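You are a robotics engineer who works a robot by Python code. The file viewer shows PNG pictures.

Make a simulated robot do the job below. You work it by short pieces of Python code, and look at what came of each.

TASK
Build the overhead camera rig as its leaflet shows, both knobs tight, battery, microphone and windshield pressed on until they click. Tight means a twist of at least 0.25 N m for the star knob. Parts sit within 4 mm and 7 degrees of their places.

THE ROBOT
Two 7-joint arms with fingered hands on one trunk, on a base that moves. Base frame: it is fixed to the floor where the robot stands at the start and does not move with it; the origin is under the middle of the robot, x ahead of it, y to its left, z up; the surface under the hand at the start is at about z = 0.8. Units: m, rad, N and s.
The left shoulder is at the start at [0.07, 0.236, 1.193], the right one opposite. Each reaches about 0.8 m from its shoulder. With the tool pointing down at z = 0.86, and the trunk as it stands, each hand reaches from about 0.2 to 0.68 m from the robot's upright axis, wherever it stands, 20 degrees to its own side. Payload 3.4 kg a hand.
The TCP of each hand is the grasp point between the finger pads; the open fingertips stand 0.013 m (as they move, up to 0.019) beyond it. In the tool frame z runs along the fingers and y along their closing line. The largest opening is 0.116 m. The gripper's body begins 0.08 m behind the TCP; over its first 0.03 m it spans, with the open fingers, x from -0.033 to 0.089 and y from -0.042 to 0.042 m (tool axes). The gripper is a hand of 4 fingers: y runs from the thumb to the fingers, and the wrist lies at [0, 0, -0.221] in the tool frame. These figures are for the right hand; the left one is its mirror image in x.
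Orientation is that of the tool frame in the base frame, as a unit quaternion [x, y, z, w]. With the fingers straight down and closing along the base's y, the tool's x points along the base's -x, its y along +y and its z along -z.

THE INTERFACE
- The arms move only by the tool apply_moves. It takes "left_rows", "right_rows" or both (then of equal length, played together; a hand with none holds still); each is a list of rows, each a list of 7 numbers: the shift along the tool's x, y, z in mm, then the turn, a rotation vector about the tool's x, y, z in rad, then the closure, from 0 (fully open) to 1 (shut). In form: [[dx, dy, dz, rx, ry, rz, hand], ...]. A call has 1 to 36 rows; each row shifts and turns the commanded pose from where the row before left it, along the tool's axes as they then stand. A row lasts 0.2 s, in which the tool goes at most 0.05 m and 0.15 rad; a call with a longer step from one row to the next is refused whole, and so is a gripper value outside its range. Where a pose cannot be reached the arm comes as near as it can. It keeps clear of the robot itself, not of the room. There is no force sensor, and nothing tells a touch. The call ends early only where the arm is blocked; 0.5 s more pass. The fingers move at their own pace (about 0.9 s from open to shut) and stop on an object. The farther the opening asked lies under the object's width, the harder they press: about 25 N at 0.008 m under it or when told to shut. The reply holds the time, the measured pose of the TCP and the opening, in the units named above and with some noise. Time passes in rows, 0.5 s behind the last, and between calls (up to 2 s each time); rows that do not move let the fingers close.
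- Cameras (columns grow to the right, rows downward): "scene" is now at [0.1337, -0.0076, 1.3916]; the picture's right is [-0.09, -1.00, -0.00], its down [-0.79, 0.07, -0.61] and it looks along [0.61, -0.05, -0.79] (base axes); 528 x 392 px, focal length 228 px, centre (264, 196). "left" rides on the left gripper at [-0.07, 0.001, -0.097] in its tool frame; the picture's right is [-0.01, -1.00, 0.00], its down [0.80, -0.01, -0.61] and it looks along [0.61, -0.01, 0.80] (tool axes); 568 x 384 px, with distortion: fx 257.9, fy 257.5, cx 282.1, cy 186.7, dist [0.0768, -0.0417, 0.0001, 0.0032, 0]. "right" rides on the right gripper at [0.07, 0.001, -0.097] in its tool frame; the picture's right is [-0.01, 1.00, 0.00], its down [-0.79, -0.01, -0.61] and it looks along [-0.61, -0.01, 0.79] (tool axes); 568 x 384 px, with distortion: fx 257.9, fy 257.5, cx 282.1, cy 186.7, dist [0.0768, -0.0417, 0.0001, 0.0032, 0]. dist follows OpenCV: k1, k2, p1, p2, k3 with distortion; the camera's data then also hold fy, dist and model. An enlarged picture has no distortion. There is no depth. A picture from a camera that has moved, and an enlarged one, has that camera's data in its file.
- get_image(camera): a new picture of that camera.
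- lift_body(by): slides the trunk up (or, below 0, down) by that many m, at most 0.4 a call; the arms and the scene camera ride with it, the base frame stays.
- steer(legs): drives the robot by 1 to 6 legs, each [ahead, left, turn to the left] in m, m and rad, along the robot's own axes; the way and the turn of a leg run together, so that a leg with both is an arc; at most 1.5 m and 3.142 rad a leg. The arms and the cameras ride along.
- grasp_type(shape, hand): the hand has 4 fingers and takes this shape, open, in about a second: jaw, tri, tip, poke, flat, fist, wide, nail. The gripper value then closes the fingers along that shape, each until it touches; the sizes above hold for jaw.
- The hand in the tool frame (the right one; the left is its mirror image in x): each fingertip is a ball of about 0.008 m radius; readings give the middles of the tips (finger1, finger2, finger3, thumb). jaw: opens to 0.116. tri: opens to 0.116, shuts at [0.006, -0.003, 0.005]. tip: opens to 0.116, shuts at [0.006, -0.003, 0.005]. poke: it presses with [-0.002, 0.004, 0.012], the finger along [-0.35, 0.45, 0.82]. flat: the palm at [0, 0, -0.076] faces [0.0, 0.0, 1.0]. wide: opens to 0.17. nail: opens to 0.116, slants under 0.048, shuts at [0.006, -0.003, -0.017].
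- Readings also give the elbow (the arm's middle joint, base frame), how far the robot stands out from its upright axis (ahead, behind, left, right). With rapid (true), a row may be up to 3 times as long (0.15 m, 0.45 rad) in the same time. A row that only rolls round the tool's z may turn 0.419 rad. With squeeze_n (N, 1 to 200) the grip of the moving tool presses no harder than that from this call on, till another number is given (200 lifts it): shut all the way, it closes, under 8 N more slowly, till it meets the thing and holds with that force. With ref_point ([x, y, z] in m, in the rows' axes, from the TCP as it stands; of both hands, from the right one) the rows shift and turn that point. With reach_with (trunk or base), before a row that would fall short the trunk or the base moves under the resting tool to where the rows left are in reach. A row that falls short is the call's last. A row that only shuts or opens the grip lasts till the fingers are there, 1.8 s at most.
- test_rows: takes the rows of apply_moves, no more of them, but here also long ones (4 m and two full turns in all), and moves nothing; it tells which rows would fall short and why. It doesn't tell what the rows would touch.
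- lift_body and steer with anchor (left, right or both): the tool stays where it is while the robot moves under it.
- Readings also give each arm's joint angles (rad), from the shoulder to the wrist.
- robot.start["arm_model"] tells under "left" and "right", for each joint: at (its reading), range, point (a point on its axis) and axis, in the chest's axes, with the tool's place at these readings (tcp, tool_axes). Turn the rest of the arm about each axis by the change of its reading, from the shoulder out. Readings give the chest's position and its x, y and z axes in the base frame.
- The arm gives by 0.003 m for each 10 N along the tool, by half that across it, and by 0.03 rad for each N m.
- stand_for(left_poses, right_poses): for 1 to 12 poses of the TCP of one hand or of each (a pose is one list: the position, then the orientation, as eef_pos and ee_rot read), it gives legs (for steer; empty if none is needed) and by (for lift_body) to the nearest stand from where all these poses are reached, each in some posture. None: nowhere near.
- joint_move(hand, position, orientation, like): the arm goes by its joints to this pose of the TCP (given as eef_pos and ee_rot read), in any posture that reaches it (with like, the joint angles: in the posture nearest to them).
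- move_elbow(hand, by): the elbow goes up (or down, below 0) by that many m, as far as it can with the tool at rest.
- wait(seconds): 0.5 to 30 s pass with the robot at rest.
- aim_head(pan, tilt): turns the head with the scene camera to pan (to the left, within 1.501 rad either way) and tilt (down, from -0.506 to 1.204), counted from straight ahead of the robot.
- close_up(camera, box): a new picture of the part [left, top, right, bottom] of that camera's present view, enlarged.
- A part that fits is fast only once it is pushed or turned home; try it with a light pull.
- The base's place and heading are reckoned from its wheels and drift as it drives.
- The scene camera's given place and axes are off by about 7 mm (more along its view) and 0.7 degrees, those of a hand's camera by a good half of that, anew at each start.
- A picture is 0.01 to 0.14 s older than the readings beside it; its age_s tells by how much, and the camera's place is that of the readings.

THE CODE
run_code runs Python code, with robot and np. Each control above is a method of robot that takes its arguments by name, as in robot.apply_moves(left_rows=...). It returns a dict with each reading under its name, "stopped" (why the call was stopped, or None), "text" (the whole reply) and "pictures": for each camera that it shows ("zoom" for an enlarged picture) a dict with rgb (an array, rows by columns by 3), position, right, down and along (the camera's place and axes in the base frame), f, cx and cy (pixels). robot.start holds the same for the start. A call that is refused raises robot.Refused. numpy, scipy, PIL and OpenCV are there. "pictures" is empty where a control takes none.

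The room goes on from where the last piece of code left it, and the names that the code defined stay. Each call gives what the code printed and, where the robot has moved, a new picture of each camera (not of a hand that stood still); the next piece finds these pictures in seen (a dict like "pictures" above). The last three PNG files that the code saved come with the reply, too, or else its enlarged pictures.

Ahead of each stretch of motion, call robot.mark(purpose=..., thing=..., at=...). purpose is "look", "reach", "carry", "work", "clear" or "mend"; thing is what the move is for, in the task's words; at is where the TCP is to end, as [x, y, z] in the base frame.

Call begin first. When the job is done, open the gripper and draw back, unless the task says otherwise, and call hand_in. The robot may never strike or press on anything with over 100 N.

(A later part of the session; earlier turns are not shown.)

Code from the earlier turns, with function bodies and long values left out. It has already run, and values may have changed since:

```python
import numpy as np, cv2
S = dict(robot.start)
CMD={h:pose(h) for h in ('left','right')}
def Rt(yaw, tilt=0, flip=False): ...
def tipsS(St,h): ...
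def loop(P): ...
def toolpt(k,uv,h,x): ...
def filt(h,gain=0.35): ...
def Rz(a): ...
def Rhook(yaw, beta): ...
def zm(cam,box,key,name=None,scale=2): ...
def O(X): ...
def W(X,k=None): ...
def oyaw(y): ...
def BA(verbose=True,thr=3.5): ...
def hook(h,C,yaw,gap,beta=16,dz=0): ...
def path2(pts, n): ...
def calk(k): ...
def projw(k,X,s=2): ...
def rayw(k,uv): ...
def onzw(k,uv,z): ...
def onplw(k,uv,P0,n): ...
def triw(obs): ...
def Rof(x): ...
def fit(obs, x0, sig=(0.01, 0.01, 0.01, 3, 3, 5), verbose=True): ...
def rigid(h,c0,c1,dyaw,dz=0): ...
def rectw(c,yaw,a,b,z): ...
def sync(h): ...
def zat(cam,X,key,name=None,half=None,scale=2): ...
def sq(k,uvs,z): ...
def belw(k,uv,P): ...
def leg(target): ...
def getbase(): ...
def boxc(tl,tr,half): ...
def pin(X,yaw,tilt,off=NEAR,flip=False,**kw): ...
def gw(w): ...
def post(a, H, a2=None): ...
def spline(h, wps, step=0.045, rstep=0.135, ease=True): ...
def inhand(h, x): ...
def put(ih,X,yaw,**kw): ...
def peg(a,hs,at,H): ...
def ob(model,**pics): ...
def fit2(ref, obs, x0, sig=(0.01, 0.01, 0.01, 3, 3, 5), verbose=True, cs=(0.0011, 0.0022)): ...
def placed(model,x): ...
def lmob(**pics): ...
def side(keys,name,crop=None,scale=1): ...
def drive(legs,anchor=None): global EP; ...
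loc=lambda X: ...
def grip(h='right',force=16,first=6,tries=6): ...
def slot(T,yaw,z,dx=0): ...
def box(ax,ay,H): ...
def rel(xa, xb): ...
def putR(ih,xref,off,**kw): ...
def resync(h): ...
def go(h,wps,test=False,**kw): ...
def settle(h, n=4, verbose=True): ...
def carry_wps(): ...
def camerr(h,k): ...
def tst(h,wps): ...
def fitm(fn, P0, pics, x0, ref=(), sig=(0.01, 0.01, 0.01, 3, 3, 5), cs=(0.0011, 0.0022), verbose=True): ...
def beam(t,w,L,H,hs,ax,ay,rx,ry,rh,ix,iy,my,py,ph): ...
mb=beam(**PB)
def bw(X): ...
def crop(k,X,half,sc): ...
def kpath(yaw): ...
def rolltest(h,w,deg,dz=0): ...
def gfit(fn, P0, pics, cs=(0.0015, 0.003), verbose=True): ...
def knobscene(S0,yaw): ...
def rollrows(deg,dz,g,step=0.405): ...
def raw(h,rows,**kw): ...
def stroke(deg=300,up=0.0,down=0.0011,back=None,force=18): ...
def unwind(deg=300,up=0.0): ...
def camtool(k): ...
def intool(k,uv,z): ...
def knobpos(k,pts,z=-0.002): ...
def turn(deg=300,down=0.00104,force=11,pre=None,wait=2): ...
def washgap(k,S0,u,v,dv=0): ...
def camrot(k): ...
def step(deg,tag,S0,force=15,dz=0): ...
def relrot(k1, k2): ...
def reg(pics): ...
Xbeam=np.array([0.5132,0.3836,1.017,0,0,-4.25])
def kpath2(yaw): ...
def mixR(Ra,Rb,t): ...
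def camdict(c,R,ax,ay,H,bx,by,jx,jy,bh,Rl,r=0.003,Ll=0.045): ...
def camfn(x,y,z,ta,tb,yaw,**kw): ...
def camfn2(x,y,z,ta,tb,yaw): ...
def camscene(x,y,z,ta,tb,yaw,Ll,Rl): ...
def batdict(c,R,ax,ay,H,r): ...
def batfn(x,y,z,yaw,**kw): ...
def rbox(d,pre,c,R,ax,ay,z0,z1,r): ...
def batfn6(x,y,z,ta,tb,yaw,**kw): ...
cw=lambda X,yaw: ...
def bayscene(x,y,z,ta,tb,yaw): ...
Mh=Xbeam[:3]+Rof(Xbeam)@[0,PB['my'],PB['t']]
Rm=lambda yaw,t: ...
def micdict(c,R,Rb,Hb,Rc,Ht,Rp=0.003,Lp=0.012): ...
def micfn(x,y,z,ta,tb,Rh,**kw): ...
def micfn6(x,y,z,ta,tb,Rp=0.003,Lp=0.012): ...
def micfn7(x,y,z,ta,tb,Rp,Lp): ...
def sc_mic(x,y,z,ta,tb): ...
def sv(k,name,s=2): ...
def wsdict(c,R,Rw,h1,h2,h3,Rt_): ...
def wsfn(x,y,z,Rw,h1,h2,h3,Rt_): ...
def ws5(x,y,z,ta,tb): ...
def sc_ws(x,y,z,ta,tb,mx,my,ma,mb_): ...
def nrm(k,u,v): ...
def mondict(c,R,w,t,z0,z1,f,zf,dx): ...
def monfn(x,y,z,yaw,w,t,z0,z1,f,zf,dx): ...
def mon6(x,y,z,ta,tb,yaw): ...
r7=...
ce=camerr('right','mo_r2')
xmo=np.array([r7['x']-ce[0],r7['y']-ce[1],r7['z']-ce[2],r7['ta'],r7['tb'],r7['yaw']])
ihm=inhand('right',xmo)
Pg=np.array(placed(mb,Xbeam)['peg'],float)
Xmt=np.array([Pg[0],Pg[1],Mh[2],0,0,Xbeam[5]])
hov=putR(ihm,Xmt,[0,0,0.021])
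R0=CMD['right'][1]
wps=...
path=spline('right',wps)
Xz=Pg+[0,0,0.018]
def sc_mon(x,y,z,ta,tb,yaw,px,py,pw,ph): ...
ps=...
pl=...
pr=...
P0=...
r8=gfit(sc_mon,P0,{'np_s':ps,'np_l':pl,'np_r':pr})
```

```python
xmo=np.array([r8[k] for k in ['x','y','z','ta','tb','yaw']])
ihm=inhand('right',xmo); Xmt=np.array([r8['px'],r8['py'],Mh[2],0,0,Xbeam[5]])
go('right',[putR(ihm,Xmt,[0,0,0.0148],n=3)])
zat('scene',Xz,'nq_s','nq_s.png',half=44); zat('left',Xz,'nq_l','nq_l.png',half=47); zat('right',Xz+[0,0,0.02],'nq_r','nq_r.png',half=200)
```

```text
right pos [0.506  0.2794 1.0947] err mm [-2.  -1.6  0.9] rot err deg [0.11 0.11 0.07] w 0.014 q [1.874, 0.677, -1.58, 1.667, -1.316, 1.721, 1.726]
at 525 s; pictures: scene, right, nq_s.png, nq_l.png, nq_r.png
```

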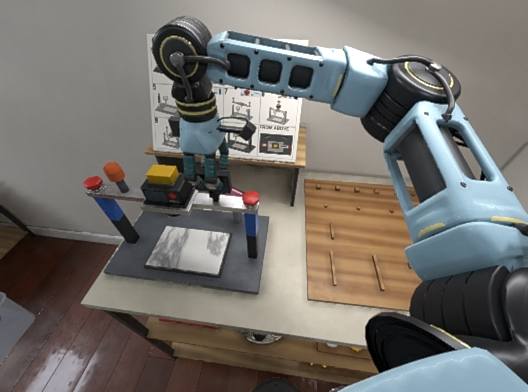

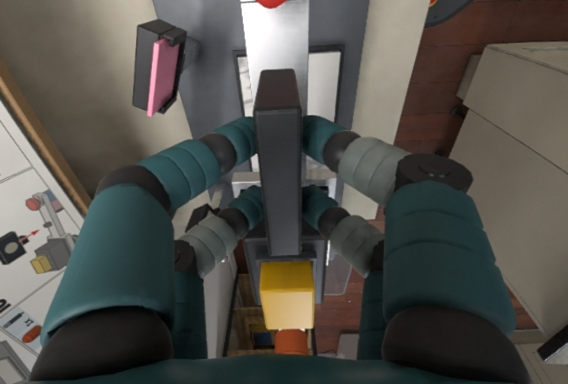

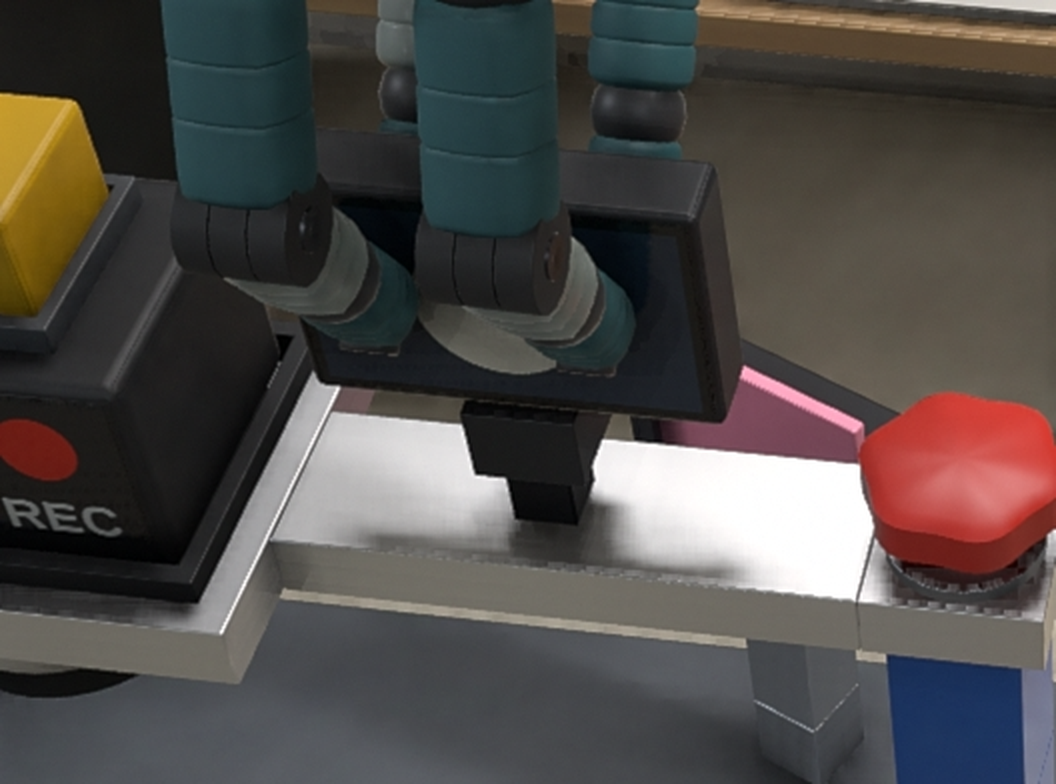

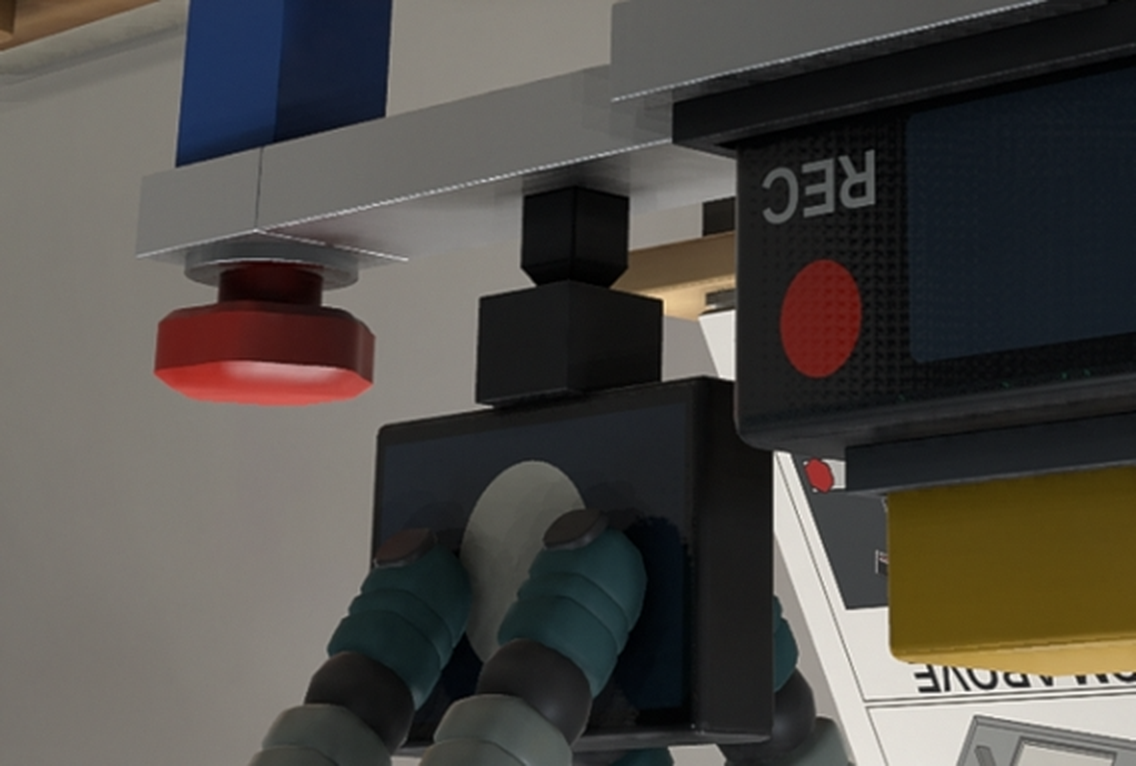

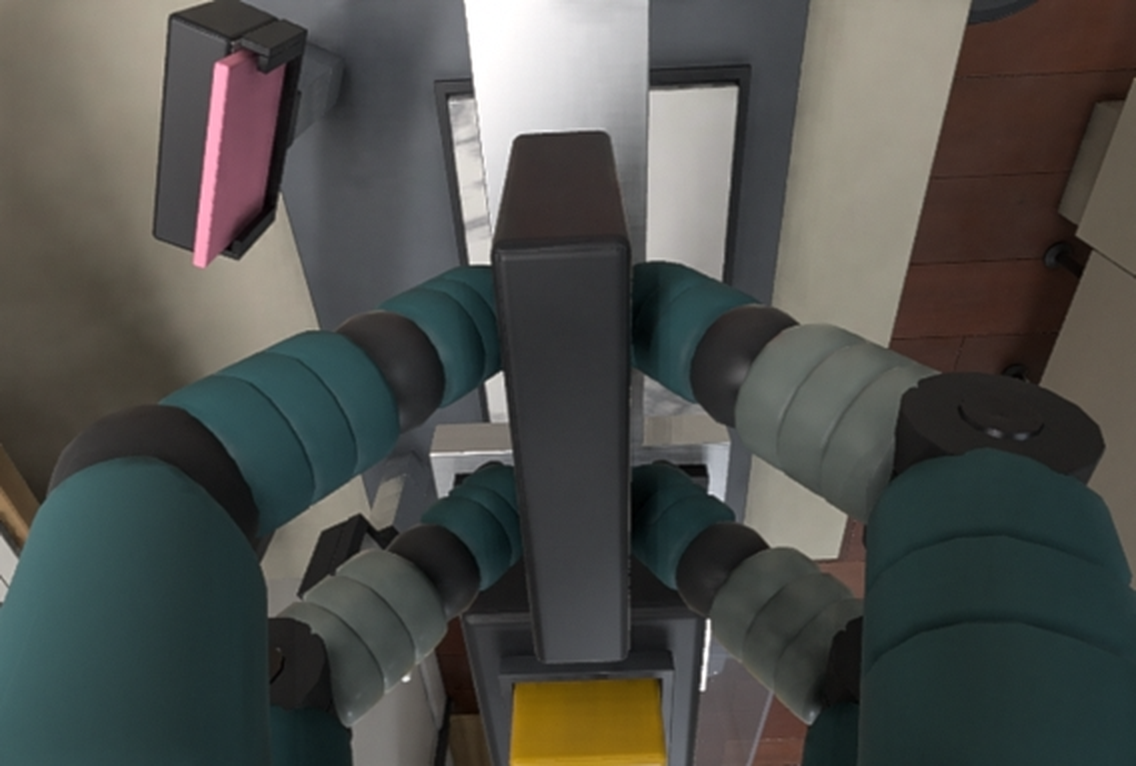

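```python
go('right',[putR(ihm,Xmt,[0.0003,0.0002,0.009],n=2),putR(ihm,Xmt,[0.0003,0.0002,-0.0025],n=4)])
zat('scene',Xz,'nr_s','nr_s.png',half=44); zat('left',Xz,'nr_l','nr_l.png',half=47)
```

```text
right pos [0.5059 0.2803 1.0787] err mm [-2.4 -0.9  2.2] rot err deg [0.11 0.11 0.07] w 0.0141 q [1.848, 0.684, -1.593, 1.682, -1.339, 1.691, 1.73]
at 526 s; pictures: scene, right, nr_s.png, nr_l.png
```

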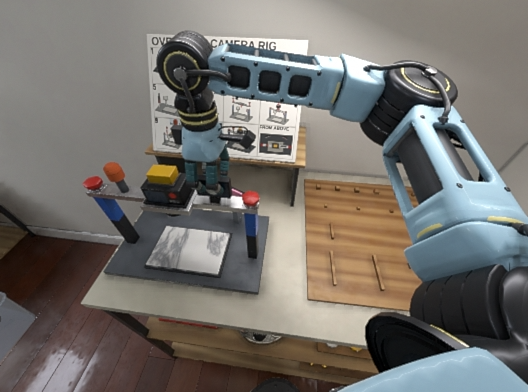

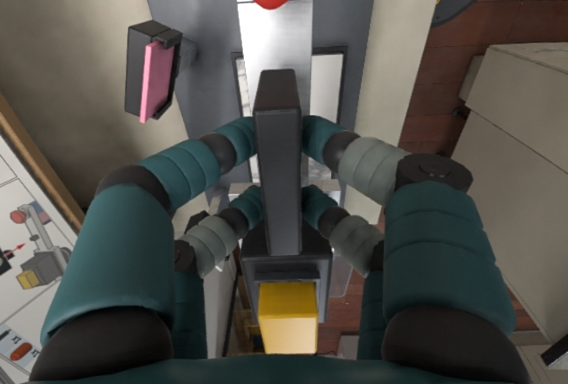

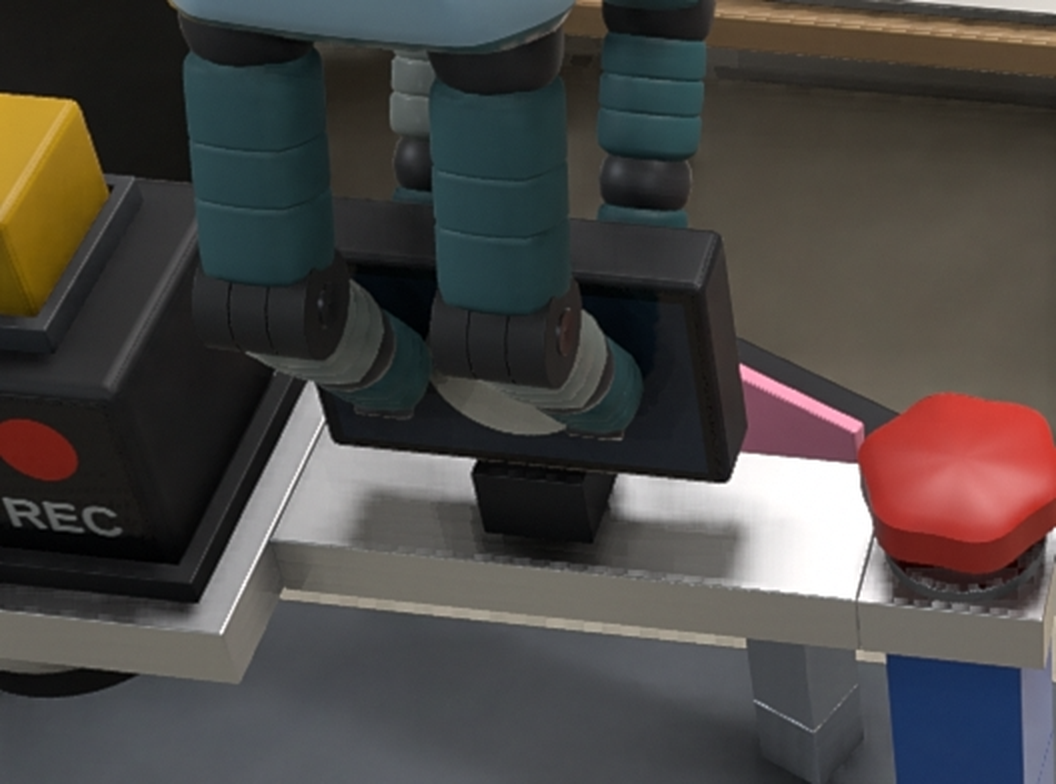

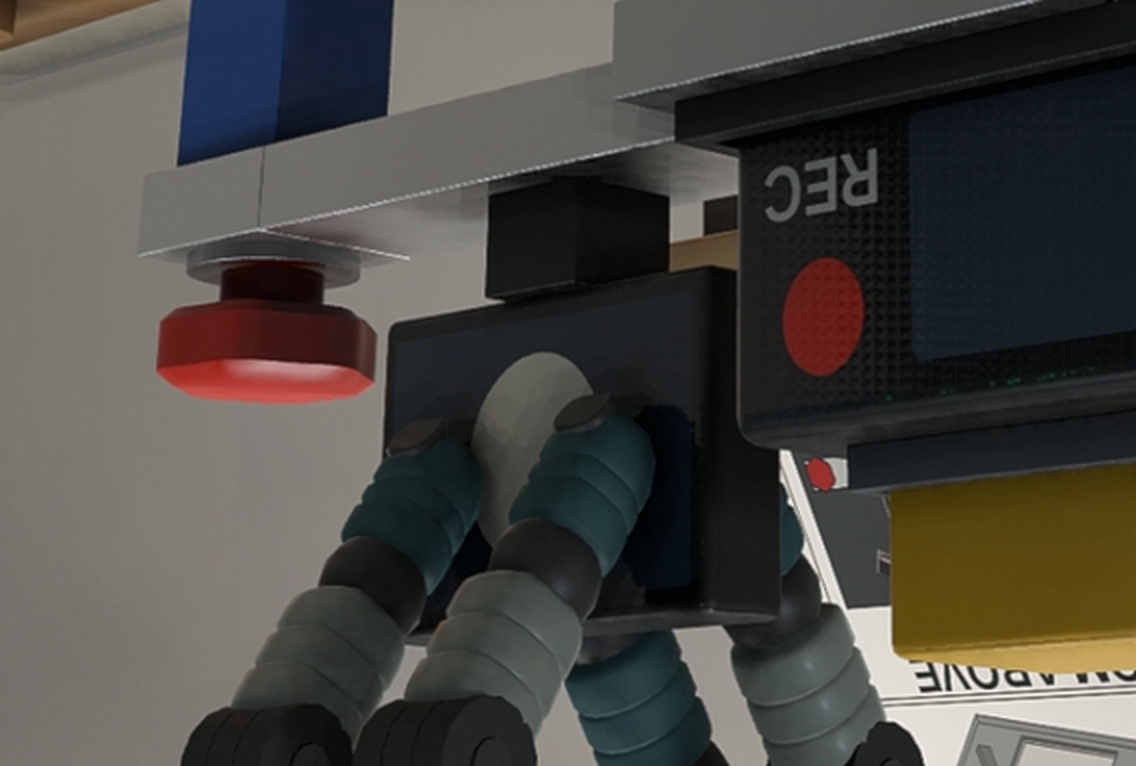

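```python
p0,R0=CMD['right']
g0=gw(0.05)
end=dict(p=O([0.47,-0.06,1.10]),R=Rt(oyaw(65),5),g=0.0)
wps=[dict(p=p0+[0,0,0.04],R=R0,g=g0),dict(p=O([0.50,0.22,1.15]),R=R0,g=g0*0.8),dict(p=O([0.485,0.08,1.14]),R=Rt(oyaw(76),2),g=0.2),end]
ok=go('right',spline('right',wps),test=True)
if ok:
    robot.mark(purpose="clear",thing="monitor",at=[float(v) for v in end['p']])
    go('right',[dict(p=p0+[0,0,0.0015],g=g0,gnow=True,n=1),dict(n=2)])
    go('right',spline('right',wps))
    zm('scene',[70,140,290,304],'fin_s','fin_s.png'); zat('scene',Xz,'fin_s2','fin_s2.png',half=44); zat('left',np.array([0.513,0.383,1.0]),'fin_l','fin_l.png',half=200)
```

```text
11 every row is in reach
right pos [0.5049 0.2798 1.0789] err mm [-3.4 -1.4  0.9] rot err deg [0.11 0.11 0.07] w 0.0498 q [1.848, 0.684, -1.593, 1.684, -1.339, 1.691, 1.731]
right pos [ 0.466  -0.0616  1.0989] err mm [-1.5 -0.9 -1.1] rot err deg [0.21 0.25 0.02] w 0.116 q [1.981, 2.018, -1.381, 2.379, -1.253, 1.991, 1.48]
at 531 s; pictures: scene, right, fin_s.png, fin_s2.png, fin_l.png
```

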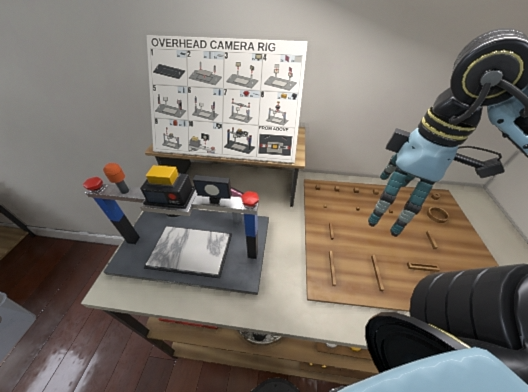

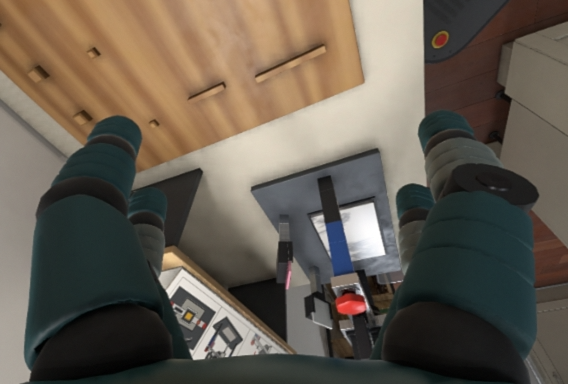

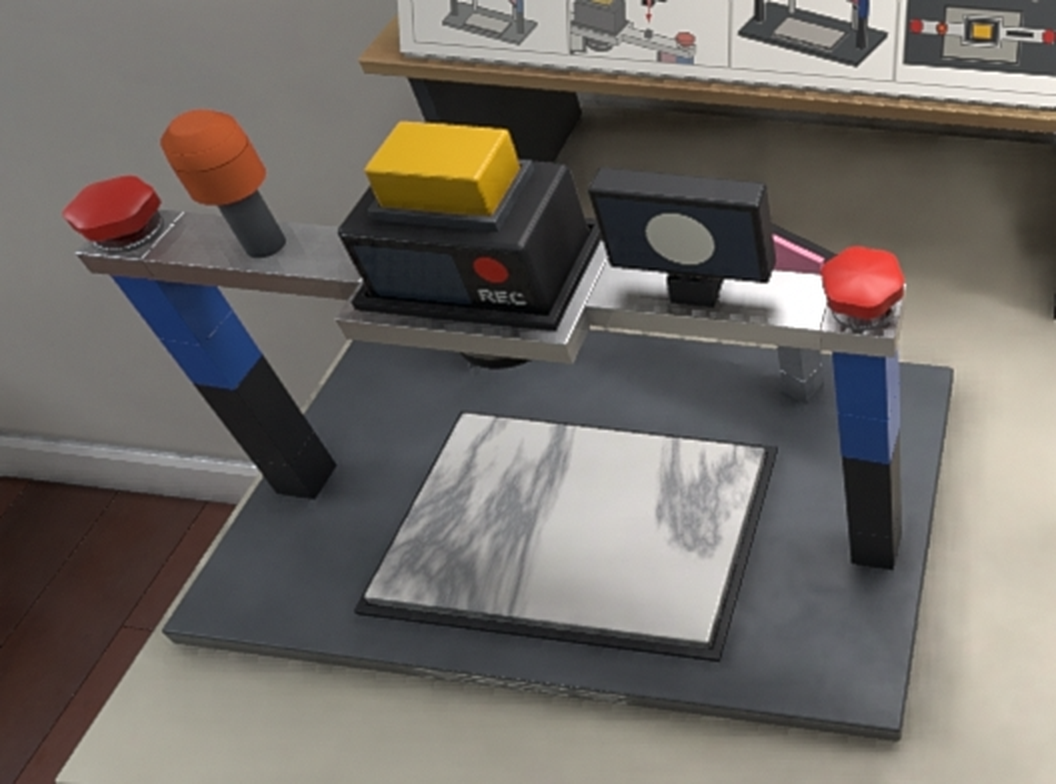

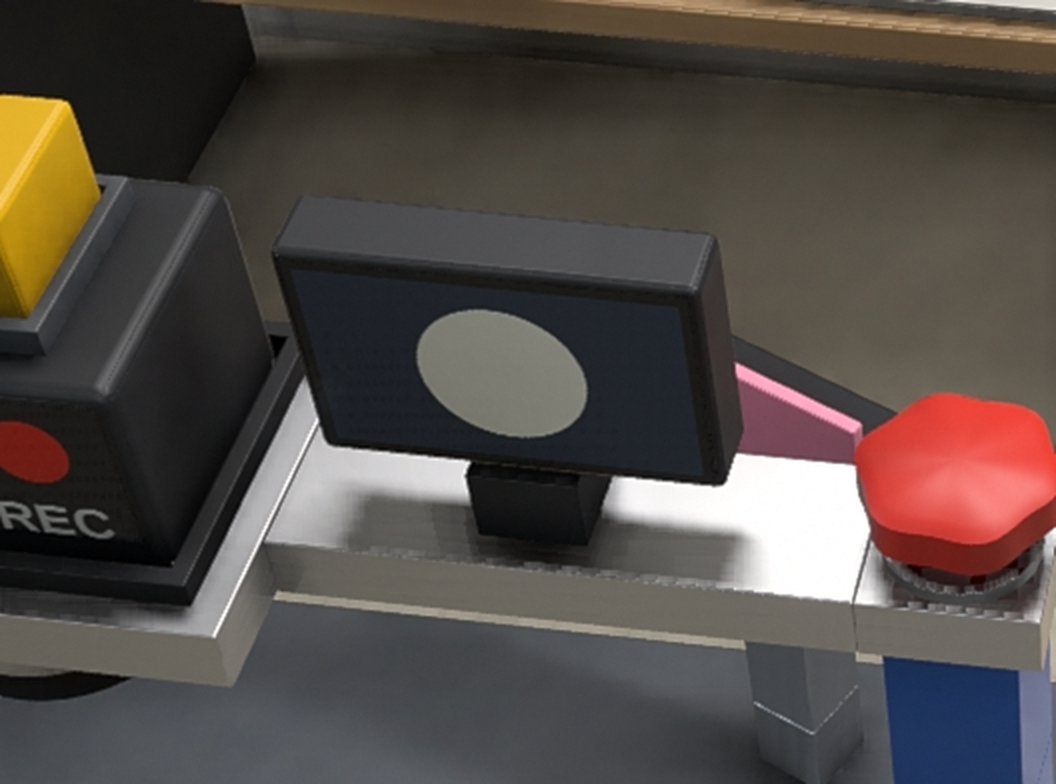

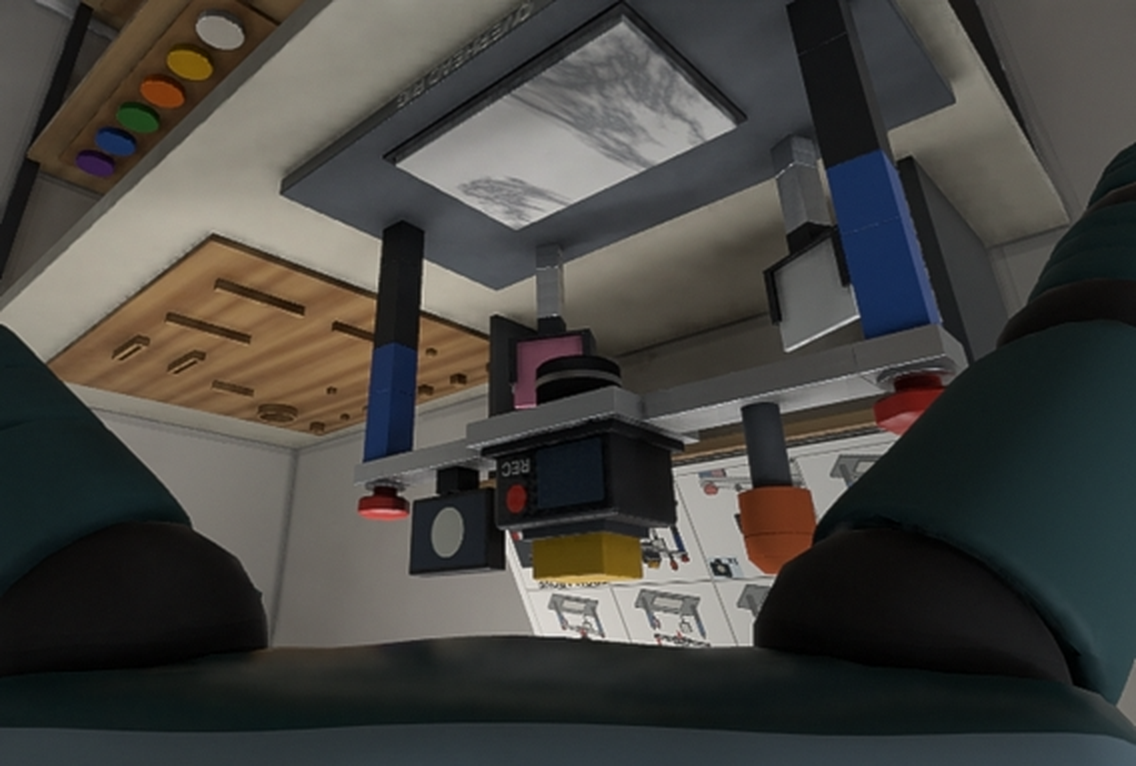

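```python
zm('scene',[218,86,306,160],'lfA','lfA.png'); zat('left',Mh+[0,0,0.033],'fin_w','fin_w.png',half=55); zat('left',np.array([0.513,0.383,1.07]),'fin_c','fin_c.png',half=70)
```

```text
at 531 s; pictures: lfA.png, fin_w.png, fin_c.png
```

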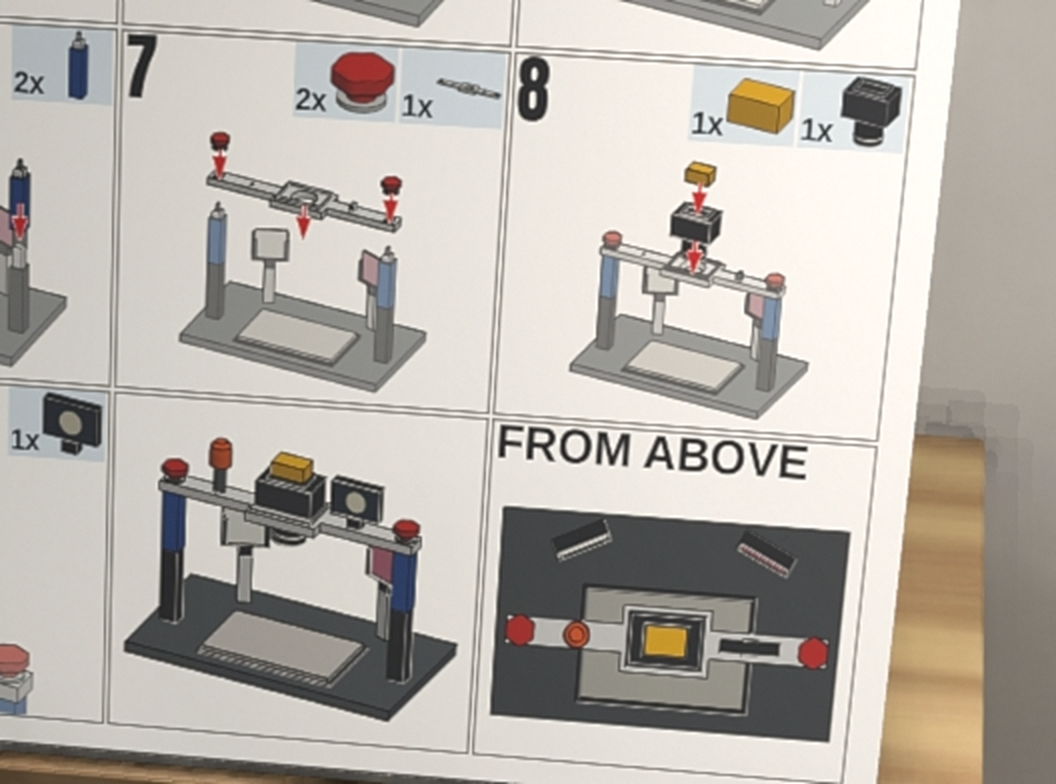

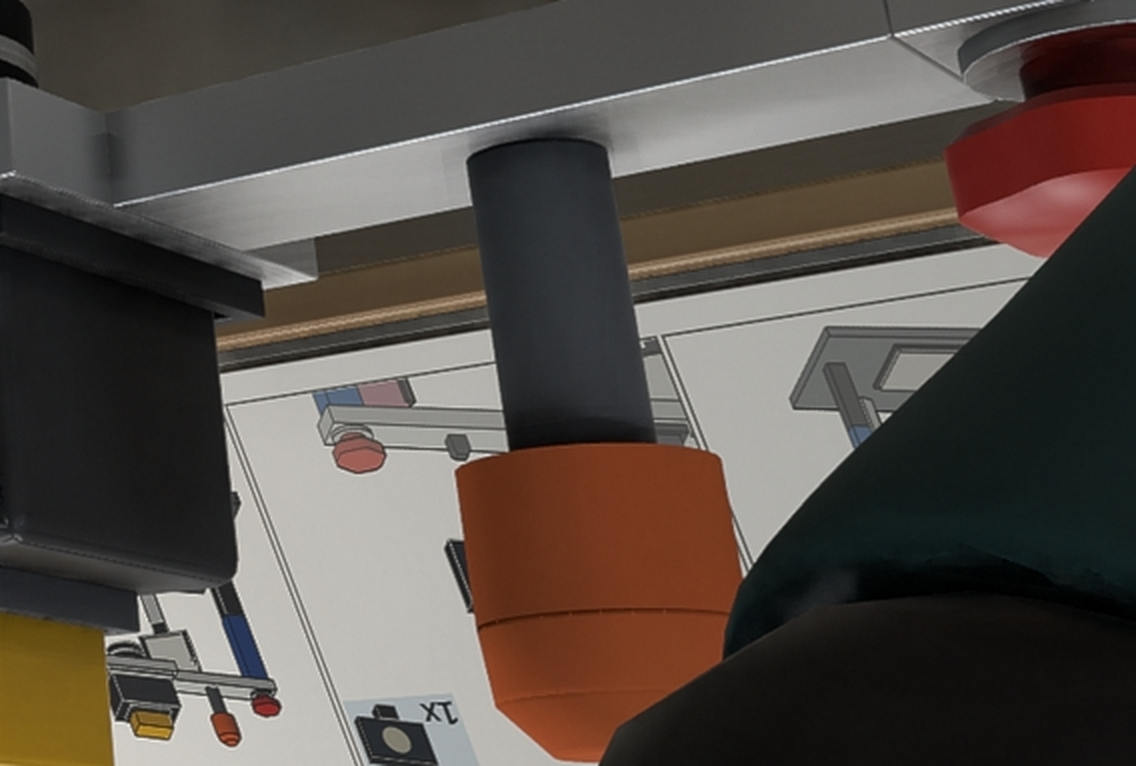

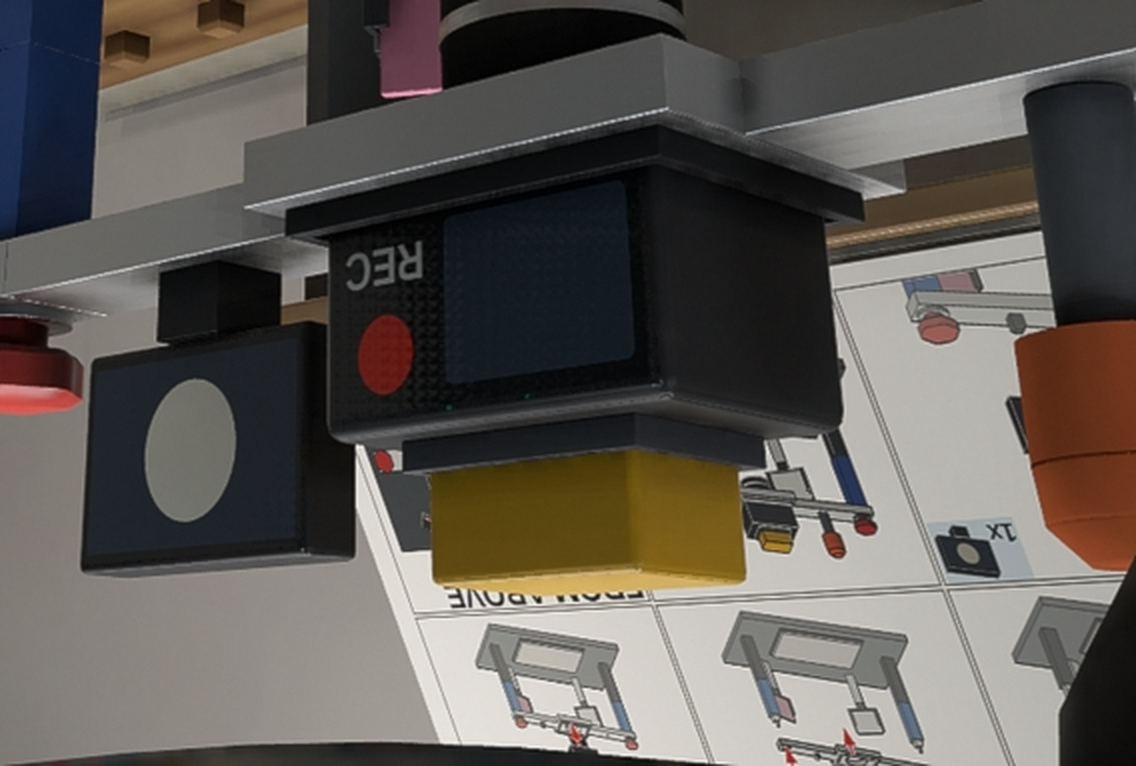

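Request:
hand_in()

```text
Handed in.
```

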